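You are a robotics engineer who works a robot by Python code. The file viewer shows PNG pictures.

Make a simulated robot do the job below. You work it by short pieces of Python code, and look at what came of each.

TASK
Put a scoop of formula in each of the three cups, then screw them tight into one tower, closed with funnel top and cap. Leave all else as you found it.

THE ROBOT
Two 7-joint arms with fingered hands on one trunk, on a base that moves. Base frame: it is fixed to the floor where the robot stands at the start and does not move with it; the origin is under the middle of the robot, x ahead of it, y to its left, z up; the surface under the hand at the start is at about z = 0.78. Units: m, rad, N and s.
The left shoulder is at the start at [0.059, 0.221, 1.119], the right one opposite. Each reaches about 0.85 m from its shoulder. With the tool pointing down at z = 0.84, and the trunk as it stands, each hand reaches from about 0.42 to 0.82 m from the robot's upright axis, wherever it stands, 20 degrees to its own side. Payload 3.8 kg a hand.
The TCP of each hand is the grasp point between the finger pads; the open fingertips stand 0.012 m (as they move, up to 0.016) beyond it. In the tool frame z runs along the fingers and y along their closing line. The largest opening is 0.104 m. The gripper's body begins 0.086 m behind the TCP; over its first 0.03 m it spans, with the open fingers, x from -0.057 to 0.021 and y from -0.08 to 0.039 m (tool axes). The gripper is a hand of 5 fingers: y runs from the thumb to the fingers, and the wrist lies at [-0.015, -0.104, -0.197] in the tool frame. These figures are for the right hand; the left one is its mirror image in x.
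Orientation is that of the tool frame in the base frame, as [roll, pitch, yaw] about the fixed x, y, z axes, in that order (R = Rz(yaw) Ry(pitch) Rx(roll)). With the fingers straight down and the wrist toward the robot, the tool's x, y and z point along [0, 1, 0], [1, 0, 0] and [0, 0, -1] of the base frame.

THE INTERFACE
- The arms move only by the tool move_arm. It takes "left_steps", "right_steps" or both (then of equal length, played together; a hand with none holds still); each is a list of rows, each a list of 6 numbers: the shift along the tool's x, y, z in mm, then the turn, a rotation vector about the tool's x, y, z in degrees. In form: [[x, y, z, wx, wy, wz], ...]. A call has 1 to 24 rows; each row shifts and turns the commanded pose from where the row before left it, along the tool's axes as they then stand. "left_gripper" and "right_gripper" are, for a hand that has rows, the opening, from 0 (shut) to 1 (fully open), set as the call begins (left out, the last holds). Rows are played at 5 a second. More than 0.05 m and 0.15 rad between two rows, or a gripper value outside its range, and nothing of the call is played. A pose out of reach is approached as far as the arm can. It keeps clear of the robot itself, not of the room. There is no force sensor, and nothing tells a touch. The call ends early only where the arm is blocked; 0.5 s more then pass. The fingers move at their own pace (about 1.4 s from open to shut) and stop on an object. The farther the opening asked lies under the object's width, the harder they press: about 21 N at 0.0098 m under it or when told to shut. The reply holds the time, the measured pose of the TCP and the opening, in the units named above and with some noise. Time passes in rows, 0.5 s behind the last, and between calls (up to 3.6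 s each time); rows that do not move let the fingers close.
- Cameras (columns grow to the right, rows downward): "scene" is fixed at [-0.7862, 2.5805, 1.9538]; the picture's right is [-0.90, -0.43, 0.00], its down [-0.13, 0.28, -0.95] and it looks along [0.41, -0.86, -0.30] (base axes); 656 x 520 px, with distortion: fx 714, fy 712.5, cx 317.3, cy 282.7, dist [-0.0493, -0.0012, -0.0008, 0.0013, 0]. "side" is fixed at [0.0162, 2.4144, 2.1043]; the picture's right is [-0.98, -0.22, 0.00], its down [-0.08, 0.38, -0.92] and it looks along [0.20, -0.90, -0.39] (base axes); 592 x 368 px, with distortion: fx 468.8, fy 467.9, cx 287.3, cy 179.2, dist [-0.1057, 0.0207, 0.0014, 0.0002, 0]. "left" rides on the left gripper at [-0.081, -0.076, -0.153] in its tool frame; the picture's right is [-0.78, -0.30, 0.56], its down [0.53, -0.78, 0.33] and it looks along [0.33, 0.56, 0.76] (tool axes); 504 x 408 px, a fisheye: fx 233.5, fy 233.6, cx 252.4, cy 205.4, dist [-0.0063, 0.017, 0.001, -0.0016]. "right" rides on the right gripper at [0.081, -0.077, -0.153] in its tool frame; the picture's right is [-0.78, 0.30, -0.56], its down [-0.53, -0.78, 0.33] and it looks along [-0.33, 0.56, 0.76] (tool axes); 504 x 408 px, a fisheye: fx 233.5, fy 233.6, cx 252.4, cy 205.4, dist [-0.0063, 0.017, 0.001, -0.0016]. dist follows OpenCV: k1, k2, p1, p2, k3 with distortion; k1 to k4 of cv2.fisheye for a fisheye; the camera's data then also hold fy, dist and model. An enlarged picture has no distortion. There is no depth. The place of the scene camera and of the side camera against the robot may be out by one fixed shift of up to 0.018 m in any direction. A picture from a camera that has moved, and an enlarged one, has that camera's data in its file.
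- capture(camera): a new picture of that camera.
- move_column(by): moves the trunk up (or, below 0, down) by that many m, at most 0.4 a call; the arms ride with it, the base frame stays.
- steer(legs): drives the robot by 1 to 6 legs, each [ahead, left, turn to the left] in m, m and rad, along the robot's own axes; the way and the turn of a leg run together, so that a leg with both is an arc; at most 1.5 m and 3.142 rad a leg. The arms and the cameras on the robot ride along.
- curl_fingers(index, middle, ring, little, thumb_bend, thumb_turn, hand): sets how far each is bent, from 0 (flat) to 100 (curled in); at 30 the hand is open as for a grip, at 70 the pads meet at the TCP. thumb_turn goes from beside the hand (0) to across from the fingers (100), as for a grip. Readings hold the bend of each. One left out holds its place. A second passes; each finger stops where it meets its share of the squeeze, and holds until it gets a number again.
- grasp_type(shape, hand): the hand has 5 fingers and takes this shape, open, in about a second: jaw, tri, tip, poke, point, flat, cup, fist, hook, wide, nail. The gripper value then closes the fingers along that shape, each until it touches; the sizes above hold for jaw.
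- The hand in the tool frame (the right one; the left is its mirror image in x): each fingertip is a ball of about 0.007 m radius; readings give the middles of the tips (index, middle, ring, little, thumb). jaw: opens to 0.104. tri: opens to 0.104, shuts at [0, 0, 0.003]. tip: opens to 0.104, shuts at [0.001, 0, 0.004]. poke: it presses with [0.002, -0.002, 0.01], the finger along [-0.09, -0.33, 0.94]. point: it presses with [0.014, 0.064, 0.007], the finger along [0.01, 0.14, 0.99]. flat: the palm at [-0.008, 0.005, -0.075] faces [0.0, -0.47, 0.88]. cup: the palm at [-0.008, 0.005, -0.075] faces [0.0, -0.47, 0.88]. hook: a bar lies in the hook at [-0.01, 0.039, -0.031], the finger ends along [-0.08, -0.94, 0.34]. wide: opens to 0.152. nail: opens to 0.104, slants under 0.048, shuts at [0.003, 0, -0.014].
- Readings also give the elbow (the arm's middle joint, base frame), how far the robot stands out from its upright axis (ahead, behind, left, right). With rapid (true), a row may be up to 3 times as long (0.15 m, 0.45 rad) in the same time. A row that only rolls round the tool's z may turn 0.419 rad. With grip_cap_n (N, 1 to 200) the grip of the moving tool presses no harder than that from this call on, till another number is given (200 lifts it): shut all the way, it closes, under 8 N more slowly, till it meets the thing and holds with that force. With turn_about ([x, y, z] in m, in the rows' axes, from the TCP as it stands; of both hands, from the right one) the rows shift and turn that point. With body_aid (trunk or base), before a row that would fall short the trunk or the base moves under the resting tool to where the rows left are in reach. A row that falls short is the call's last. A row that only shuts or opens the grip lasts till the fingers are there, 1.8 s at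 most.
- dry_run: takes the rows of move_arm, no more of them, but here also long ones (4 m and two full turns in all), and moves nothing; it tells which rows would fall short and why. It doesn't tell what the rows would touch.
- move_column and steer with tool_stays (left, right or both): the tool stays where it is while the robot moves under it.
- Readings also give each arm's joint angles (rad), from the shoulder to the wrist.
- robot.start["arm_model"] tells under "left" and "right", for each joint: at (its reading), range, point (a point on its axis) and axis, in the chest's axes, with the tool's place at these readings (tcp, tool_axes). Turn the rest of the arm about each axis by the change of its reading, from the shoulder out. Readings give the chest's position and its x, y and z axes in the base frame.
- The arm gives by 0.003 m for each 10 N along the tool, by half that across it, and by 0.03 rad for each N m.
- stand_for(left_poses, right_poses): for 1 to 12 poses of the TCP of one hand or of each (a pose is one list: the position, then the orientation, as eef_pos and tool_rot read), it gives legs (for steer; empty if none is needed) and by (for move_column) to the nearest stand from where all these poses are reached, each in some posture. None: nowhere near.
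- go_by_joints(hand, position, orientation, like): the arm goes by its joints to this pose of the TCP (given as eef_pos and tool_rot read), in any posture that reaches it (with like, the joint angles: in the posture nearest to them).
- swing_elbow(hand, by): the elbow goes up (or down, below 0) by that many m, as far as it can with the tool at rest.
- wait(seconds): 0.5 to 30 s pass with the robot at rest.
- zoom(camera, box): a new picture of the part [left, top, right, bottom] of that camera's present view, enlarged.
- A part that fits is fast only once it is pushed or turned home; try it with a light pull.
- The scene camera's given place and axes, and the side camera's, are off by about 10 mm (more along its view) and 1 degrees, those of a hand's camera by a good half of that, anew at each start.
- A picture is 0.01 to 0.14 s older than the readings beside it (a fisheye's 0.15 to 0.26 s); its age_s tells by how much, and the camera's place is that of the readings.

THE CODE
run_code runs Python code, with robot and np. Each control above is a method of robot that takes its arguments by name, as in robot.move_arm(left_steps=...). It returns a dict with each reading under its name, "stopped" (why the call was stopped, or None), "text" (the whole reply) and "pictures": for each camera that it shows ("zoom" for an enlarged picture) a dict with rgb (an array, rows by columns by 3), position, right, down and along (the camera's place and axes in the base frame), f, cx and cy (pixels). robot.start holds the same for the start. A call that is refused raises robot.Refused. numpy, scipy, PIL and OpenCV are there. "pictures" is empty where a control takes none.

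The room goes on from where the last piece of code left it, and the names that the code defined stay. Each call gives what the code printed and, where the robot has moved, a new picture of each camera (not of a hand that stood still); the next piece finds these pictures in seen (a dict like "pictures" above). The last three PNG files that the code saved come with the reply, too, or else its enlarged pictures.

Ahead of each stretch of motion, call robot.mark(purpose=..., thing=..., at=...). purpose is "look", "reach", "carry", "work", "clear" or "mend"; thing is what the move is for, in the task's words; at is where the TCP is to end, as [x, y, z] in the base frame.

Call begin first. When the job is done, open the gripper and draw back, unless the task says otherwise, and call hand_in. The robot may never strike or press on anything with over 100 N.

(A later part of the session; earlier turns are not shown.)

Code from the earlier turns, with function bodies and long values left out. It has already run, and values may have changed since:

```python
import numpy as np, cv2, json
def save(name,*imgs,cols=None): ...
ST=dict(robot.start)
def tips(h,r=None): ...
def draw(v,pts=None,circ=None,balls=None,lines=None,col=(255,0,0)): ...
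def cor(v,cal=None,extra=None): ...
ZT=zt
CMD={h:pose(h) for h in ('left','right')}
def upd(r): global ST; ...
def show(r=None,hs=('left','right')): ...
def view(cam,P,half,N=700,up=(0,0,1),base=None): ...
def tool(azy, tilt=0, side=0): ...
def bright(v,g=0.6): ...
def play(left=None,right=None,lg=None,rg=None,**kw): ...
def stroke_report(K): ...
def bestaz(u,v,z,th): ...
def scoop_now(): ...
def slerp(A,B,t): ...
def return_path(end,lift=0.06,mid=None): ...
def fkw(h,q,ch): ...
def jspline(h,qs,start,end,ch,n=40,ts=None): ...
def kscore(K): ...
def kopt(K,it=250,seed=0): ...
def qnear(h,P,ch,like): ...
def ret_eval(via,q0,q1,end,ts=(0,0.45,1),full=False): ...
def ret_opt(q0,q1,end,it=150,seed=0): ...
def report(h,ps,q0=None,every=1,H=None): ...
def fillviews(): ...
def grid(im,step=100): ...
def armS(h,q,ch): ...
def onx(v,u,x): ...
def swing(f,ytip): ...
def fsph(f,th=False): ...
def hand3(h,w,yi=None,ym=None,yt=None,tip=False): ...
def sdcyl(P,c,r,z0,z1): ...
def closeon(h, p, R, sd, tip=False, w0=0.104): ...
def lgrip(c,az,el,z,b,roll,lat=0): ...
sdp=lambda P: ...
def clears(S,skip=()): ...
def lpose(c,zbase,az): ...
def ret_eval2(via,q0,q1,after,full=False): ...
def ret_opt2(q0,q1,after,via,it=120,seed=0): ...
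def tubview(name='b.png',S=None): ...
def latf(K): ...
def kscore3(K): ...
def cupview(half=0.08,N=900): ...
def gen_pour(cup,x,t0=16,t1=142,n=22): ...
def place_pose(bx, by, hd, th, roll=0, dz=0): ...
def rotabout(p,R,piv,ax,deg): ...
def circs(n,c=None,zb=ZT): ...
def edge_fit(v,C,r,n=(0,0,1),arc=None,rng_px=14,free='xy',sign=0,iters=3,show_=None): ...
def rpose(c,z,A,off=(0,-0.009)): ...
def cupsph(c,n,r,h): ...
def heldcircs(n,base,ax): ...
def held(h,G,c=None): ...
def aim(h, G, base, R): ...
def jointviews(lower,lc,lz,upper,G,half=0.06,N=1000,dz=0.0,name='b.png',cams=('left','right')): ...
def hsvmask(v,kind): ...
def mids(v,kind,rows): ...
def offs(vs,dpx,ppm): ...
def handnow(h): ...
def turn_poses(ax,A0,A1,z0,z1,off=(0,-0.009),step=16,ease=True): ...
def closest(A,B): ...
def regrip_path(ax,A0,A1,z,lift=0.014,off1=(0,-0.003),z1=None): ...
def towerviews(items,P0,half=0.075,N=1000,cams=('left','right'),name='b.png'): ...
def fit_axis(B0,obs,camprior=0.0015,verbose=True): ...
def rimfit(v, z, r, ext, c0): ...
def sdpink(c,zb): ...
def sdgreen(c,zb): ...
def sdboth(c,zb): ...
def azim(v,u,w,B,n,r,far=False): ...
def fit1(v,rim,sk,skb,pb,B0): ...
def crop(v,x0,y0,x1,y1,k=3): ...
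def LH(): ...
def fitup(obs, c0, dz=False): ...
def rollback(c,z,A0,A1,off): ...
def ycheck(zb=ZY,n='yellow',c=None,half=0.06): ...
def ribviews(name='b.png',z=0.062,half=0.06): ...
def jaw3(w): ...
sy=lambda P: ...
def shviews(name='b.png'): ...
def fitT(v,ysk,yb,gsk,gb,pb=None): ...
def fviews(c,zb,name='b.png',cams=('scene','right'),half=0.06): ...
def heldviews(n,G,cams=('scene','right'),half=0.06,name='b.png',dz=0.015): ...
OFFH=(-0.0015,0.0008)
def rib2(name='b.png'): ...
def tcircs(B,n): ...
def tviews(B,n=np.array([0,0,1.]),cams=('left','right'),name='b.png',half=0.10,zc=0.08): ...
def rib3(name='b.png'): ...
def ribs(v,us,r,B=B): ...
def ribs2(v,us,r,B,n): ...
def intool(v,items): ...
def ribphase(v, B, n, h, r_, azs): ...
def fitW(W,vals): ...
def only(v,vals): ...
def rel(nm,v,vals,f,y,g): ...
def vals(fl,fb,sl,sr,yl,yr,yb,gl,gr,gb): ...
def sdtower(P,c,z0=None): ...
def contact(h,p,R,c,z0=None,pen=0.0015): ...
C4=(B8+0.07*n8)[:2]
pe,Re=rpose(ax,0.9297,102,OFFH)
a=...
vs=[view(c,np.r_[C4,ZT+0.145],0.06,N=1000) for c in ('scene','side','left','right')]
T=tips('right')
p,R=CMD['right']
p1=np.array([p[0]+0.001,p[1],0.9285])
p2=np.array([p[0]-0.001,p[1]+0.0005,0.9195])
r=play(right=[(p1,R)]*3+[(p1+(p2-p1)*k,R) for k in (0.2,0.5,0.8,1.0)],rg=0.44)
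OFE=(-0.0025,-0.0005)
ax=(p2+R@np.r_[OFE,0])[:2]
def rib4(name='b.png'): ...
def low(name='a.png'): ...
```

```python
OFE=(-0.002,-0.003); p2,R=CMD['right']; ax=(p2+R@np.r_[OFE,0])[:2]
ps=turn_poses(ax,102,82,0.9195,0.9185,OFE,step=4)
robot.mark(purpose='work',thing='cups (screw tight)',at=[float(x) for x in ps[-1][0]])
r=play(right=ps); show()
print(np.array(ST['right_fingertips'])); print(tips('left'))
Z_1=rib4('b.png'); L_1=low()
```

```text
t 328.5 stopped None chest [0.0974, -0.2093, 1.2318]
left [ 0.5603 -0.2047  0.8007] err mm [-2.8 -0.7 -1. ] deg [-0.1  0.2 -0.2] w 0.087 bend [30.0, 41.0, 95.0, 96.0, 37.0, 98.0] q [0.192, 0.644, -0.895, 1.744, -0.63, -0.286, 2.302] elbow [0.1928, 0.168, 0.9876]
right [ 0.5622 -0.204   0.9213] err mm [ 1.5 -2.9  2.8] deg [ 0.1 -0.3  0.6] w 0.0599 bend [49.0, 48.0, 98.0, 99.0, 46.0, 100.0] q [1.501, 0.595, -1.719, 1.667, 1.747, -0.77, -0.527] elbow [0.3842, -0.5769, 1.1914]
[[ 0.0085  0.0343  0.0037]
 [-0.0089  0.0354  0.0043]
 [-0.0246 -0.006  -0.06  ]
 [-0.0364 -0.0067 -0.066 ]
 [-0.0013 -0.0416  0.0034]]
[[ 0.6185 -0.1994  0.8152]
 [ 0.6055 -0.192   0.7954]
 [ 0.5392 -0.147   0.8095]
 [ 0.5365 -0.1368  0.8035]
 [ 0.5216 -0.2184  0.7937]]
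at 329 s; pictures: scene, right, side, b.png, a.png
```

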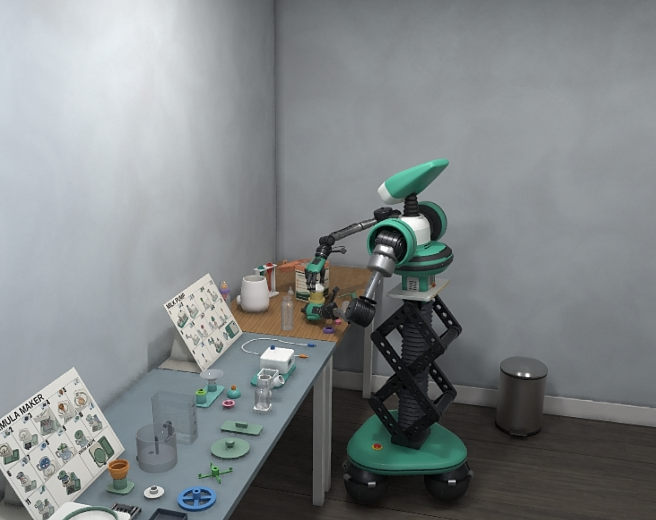

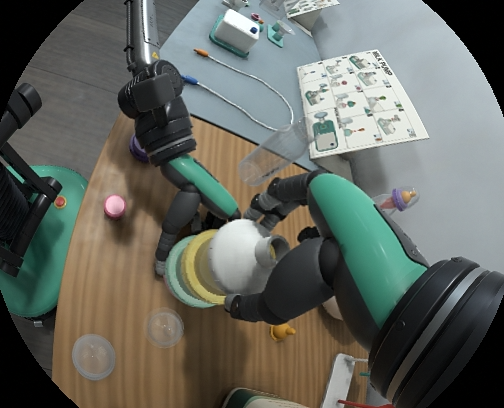

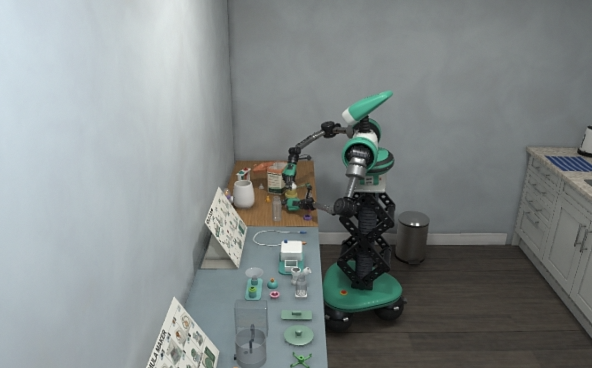

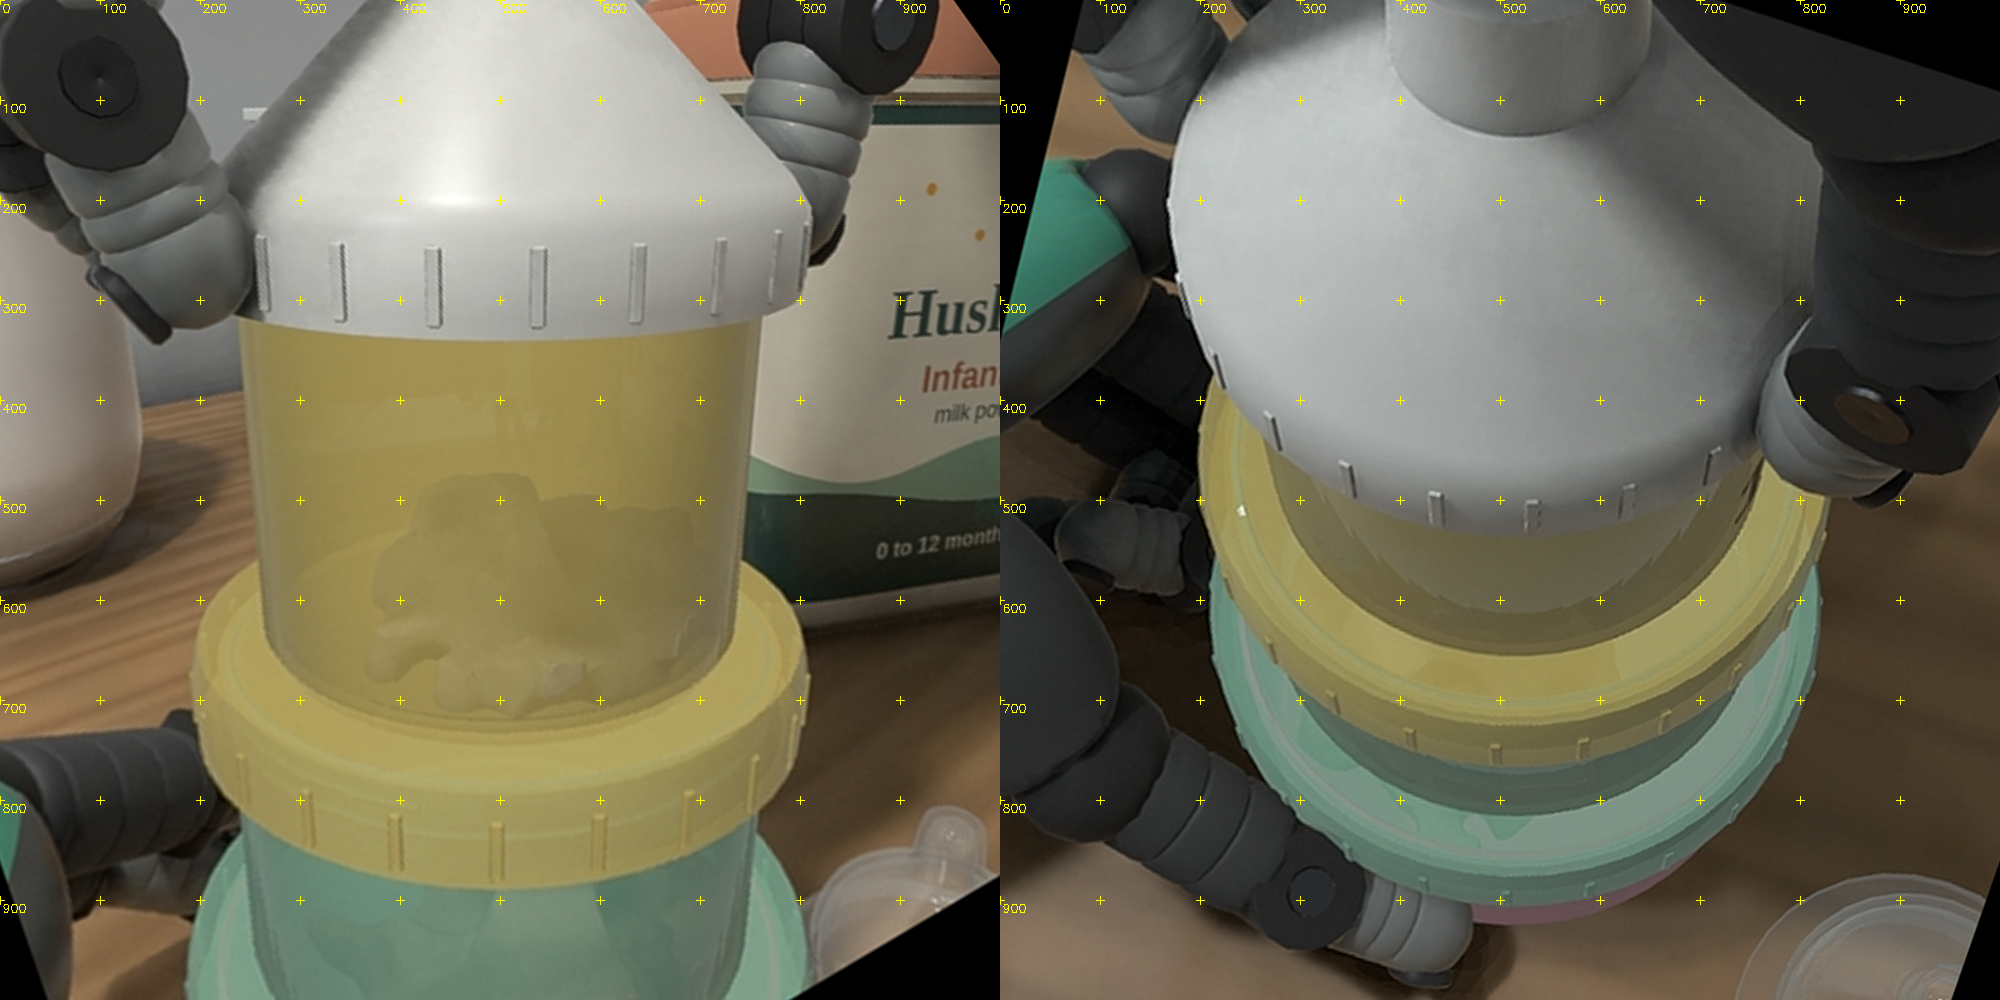

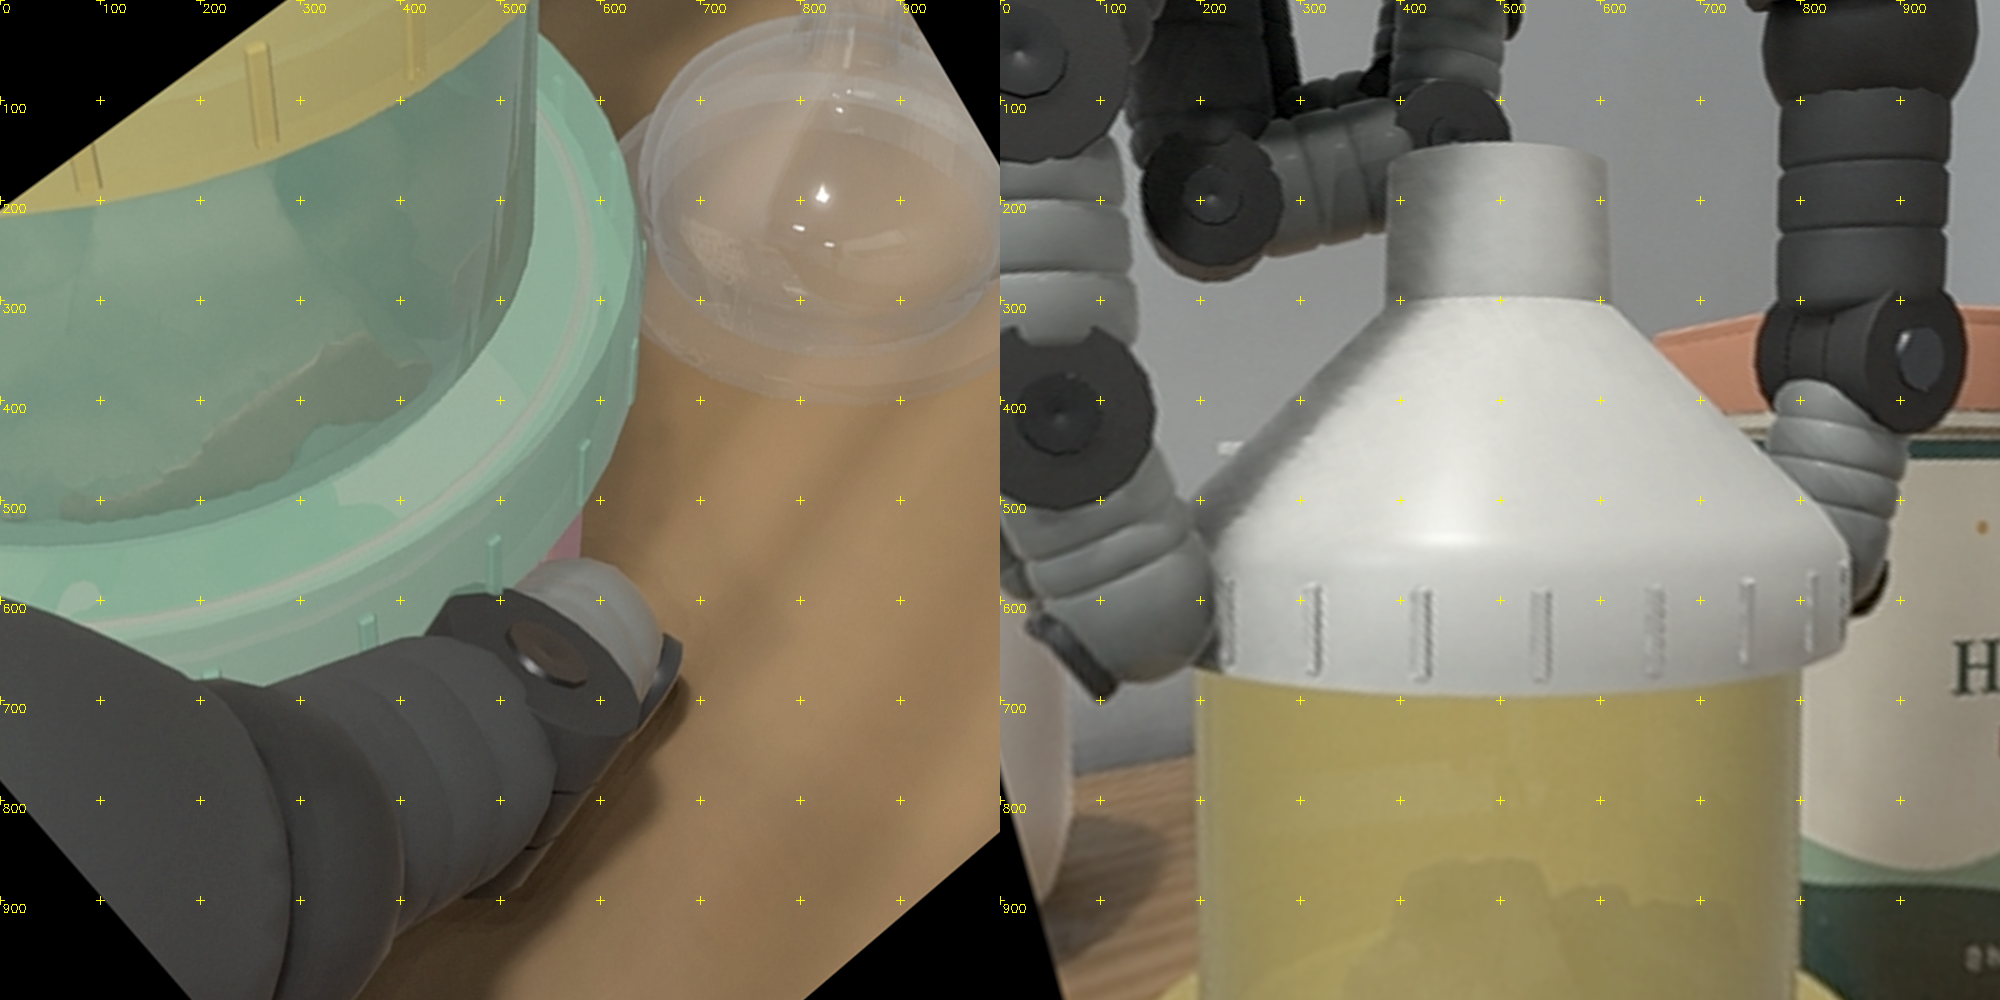

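```python
ps=[CMD['right']]*2+turn_poses(ax,82,71,0.9185,0.917,OFE,step=4)
robot.mark(purpose='work',thing='cups (screw tight)',at=[float(x) for x in ps[-1][0]])
r=play(right=ps,rg=0.40); show()
print(np.array(ST['right_fingertips'])); print(tips('left'))
Z_2=rib4('b.png'); L_2=low()
```

```text
t 330.2 stopped None chest [0.0964, -0.2094, 1.232]
left [ 0.56   -0.2043  0.801 ] err mm [-3.1 -0.3 -0.7] deg [-0.1  0.2 -0.5] w 0.087 bend [30.0, 41.0, 95.0, 96.0, 35.0, 99.0] q [0.199, 0.649, -0.902, 1.744, -0.621, -0.284, 2.3] elbow [0.1963, 0.1673, 0.9902]
right [ 0.5622 -0.2029  0.9206] err mm [ 0.8 -2.1  3.6] deg [ 0.1 -0.4  1.2] w 0.055 bend [50.0, 49.0, 100.0, 100.0, 50.0, 99.0] q [1.538, 0.618, -1.775, 1.751, 1.557, -0.688, -0.188] elbow [0.3819, -0.5848, 1.1985]
[[ 0.0097  0.0331  0.0049]
 [-0.0095  0.035   0.0041]
 [-0.0249 -0.004  -0.0649]
 [-0.0363 -0.0064 -0.0688]
 [ 0.0001 -0.0407  0.003 ]]
[[ 0.6183 -0.1993  0.8154]
 [ 0.6052 -0.1918  0.7956]
 [ 0.5391 -0.1465  0.8098]
 [ 0.5365 -0.1363  0.8038]
 [ 0.5188 -0.2165  0.7927]]
at 330 s; pictures: scene, right, side, b.png, a.png
```

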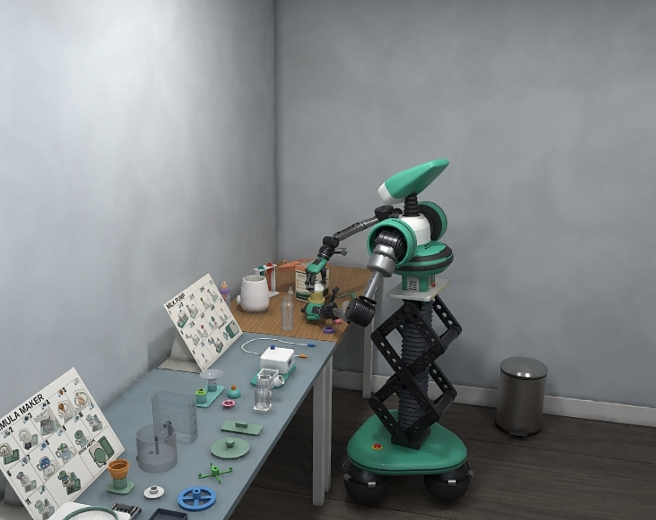

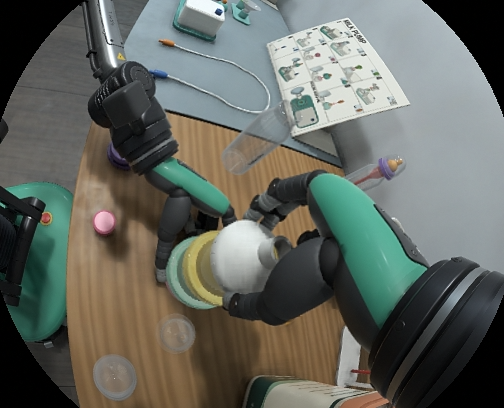

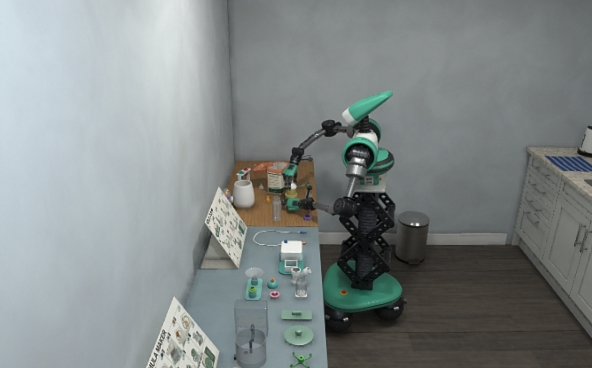

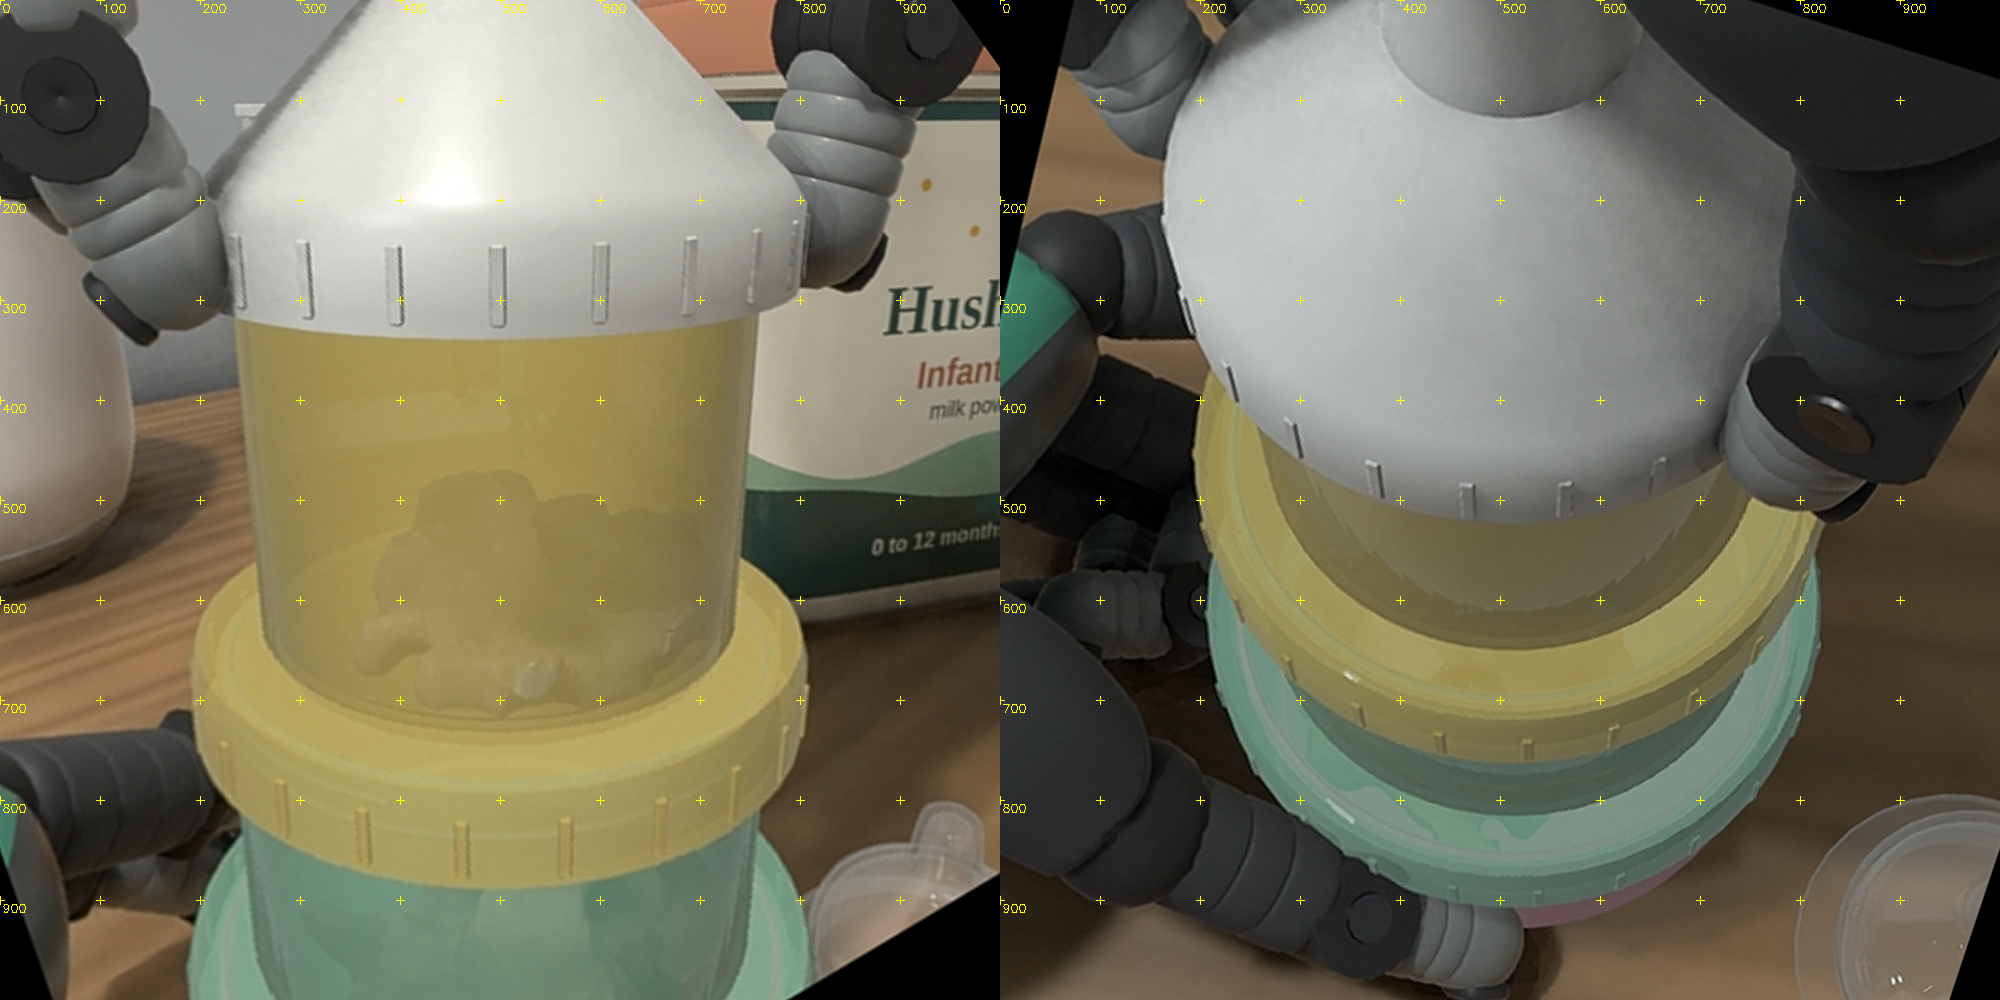

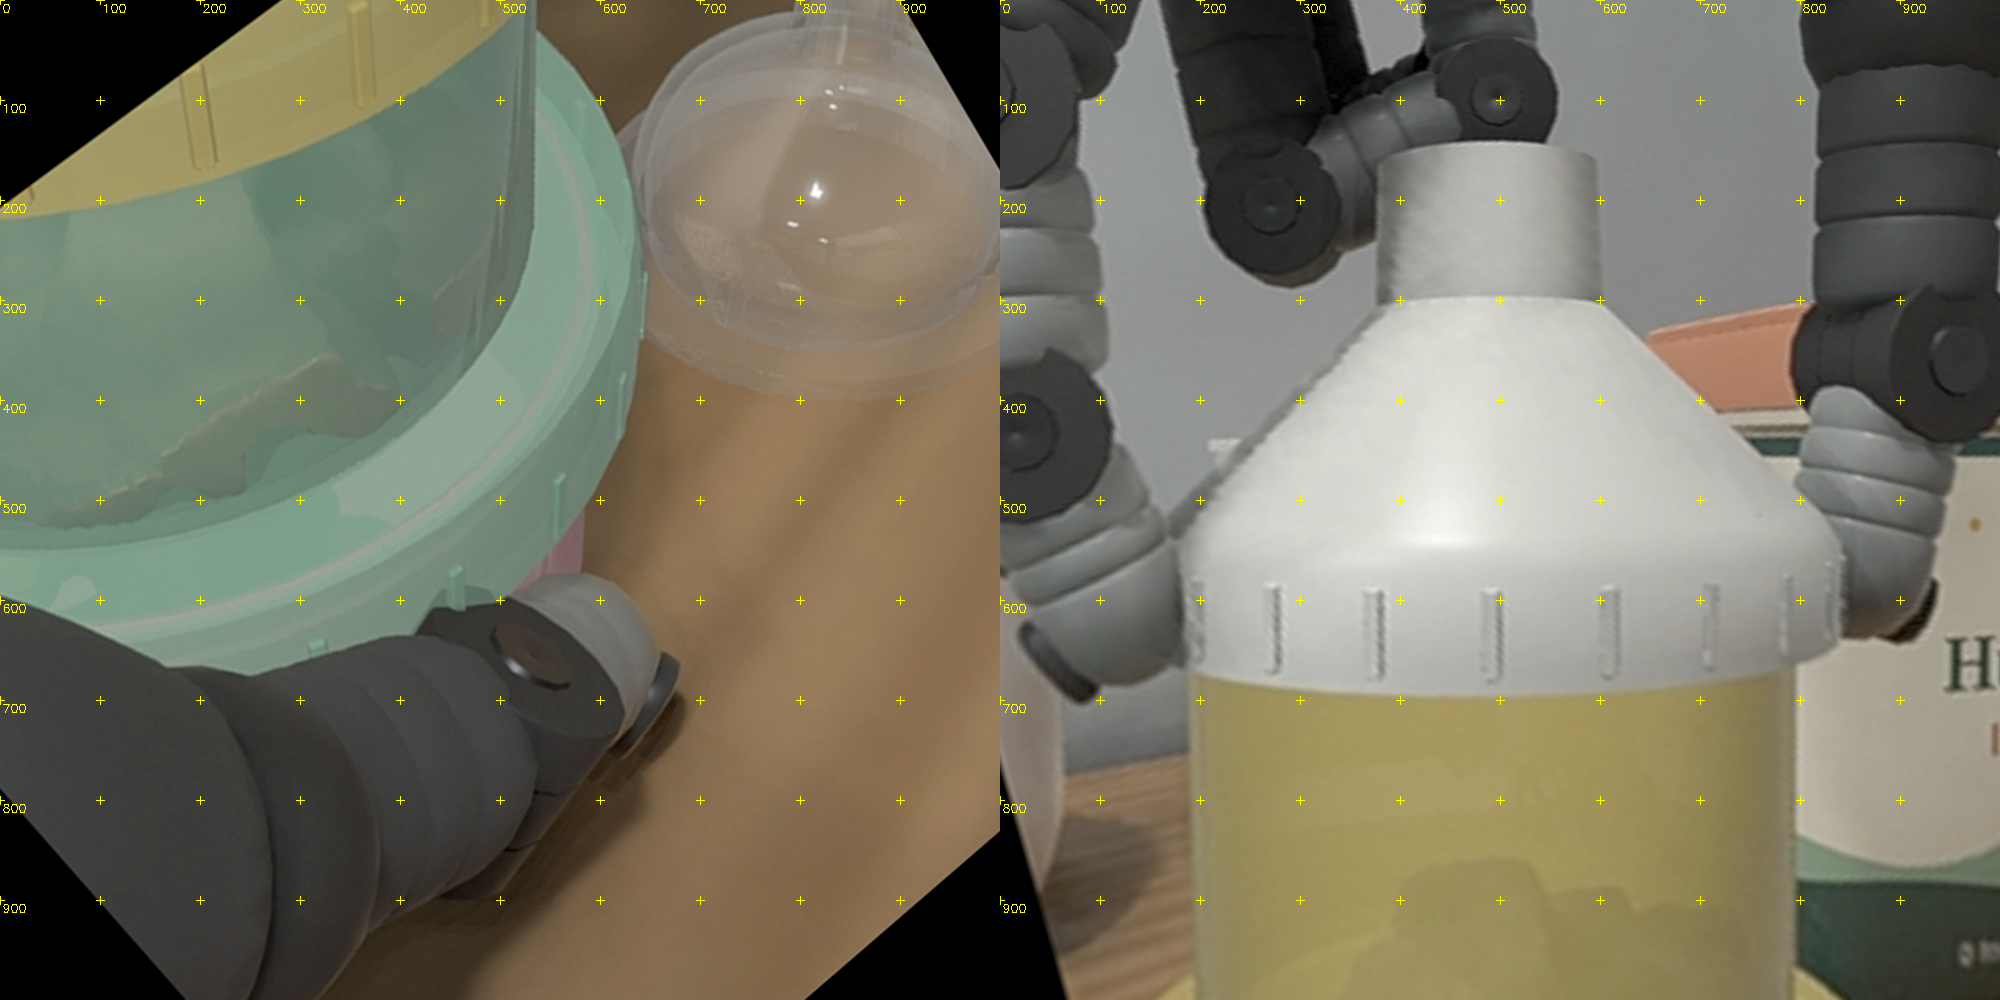

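```python
ps=turn_poses(ax,71,62,0.917,0.9165,OFE,step=3)
robot.mark(purpose='work',thing='cups (screw tight)',at=[float(x) for x in ps[-1][0]])
r=play(right=ps); show()
print(np.array(ST['right_fingertips'])); print(tips('left'))
Z_3=rib4('b.png'); L_3=low()
```

```text
t 331.4 stopped None chest [0.0963, -0.209, 1.2307]
left [ 0.5619 -0.2046  0.8021] err mm [-1.2 -0.6  0.4] deg [-0.2  0.2 -0.8] w 0.0865 bend [30.0, 40.0, 95.0, 96.0, 35.0, 99.0] q [0.206, 0.654, -0.906, 1.747, -0.613, -0.283, 2.299] elbow [0.1966, 0.1683, 0.9871]
right [ 0.5618 -0.2022  0.9211] err mm [-0.1 -1.5  4.6] deg [ 0.3 -0.1  1.4] w 0.0542 bend [50.0, 48.0, 100.0, 100.0, 51.0, 100.0] q [1.58, 0.623, -1.826, 1.808, 1.375, -0.656, 0.124] elbow [0.3826, -0.5865, 1.2076]
[[ 0.0097  0.0331  0.0049]
 [-0.0084  0.0365  0.0039]
 [-0.0249 -0.004  -0.0649]
 [-0.0363 -0.0064 -0.0688]
 [-0.001  -0.0403  0.0023]]
[[ 0.6202 -0.1998  0.8166]
 [ 0.6068 -0.1923  0.7977]
 [ 0.5413 -0.1467  0.8108]
 [ 0.5387 -0.1364  0.8048]
 [ 0.522  -0.2166  0.7925]]
at 332 s; pictures: scene, right, side, b.png, a.png
```

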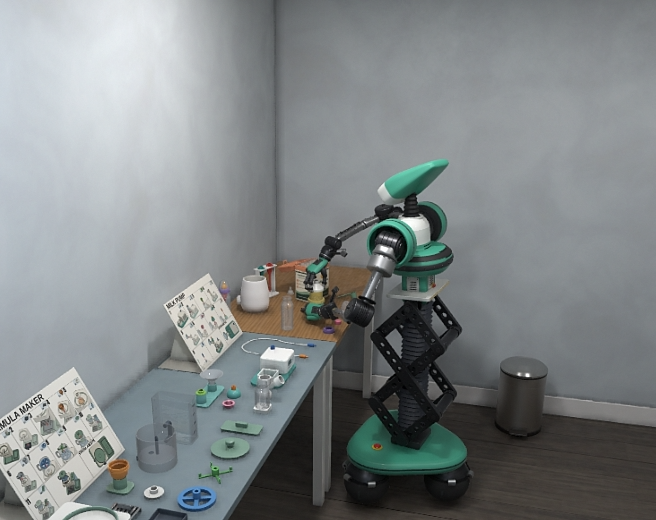

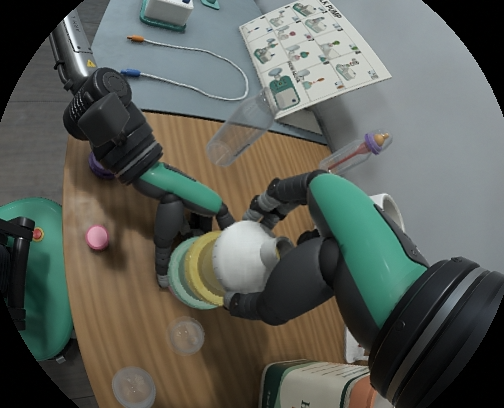

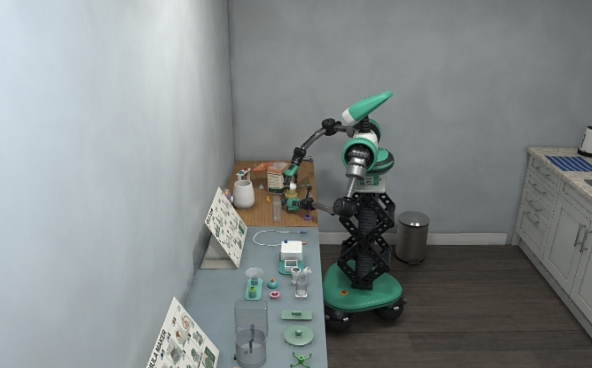

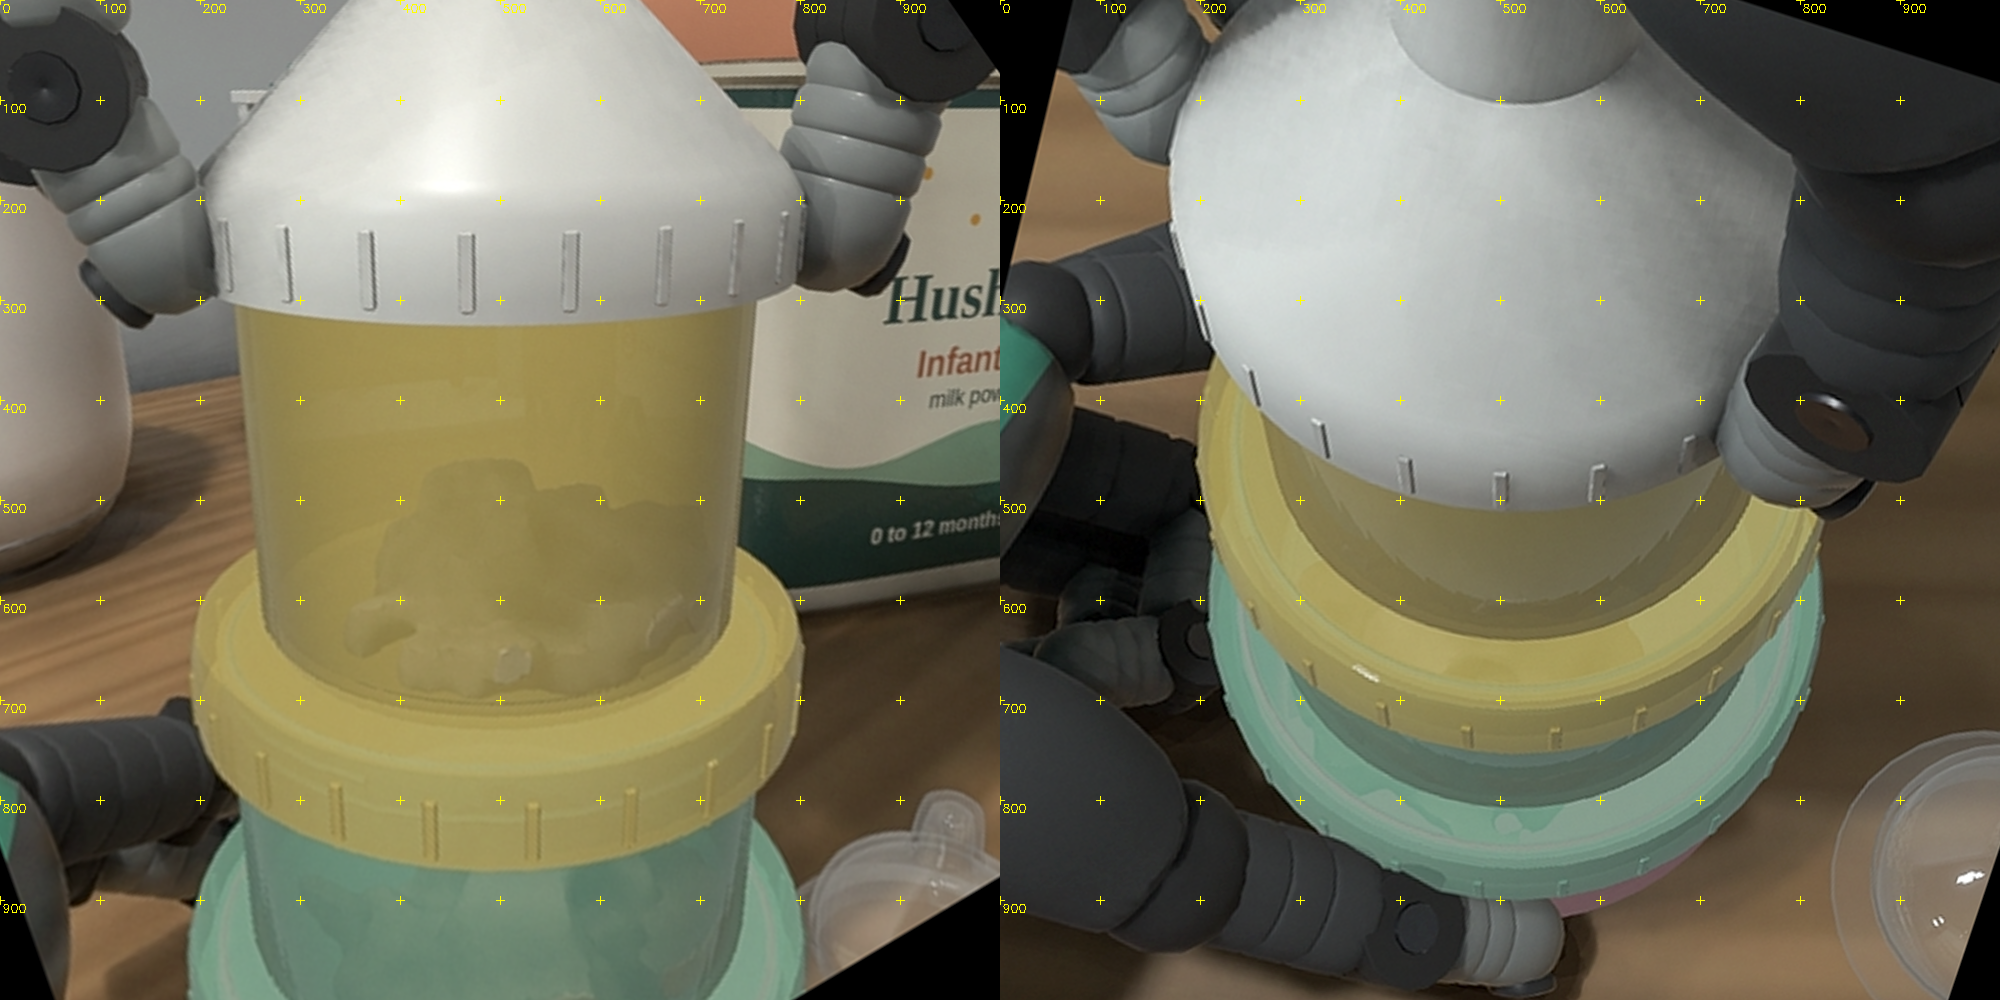

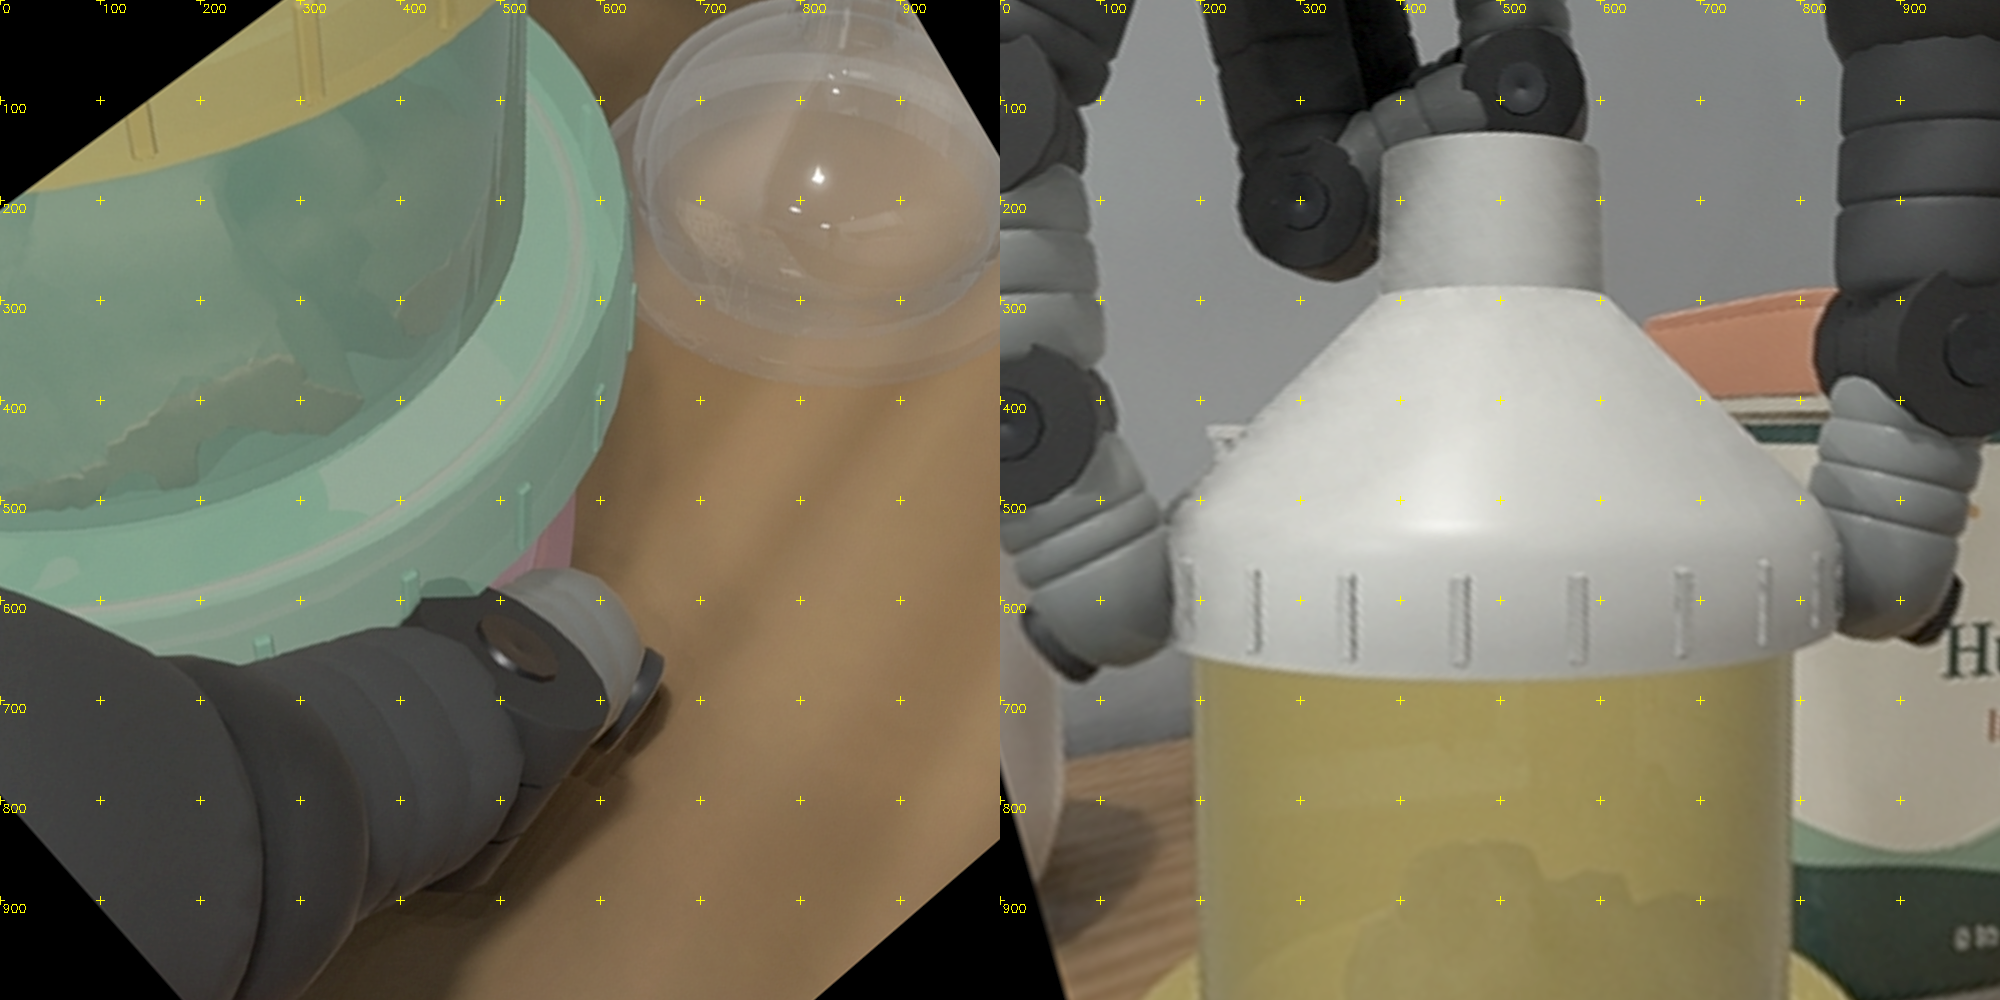

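```python
ps=turn_poses(ax,62,53,0.9165,0.9172,OFE,step=3)
robot.mark(purpose='work',thing='cups (screw tight)',at=[float(x) for x in ps[-1][0]])
r=play(right=ps); show()
print(np.array(ST['right_fingertips'])); print(tips('left'))
Z_4=rib4('b.png'); L_4=low()
```

```text
t 332.8 stopped None chest [0.0966, -0.2089, 1.2307]
left [ 0.5615 -0.2047  0.803 ] err mm [-1.6 -0.7  1.3] deg [-0.1  0.2 -1.2] w 0.087 bend [29.0, 40.0, 95.0, 96.0, 35.0, 100.0] q [0.209, 0.654, -0.911, 1.745, -0.611, -0.281, 2.297] elbow [0.2006, 0.1666, 0.9872]
right [ 0.5619 -0.2027  0.9196] err mm [-0.6 -2.   2.4] deg [ 0.4 -0.5  1.7] w 0.0538 bend [50.0, 48.0, 100.0, 100.0, 51.0, 100.0] q [1.573, 0.627, -1.822, 1.861, 1.166, -0.693, 0.431] elbow [0.381, -0.5859, 1.2072]
[[ 0.0097  0.0331  0.0049]
 [-0.0093  0.0356  0.0031]
 [-0.0249 -0.004  -0.0649]
 [-0.0363 -0.0064 -0.0688]
 [-0.001  -0.0403  0.0023]]
[[ 0.6194 -0.2016  0.8187]
 [ 0.607  -0.193   0.7983]
 [ 0.5414 -0.1466  0.8118]
 [ 0.5388 -0.1364  0.8058]
 [ 0.5224 -0.2153  0.7935]]
at 333 s; pictures: scene, right, side, b.png, a.png
```

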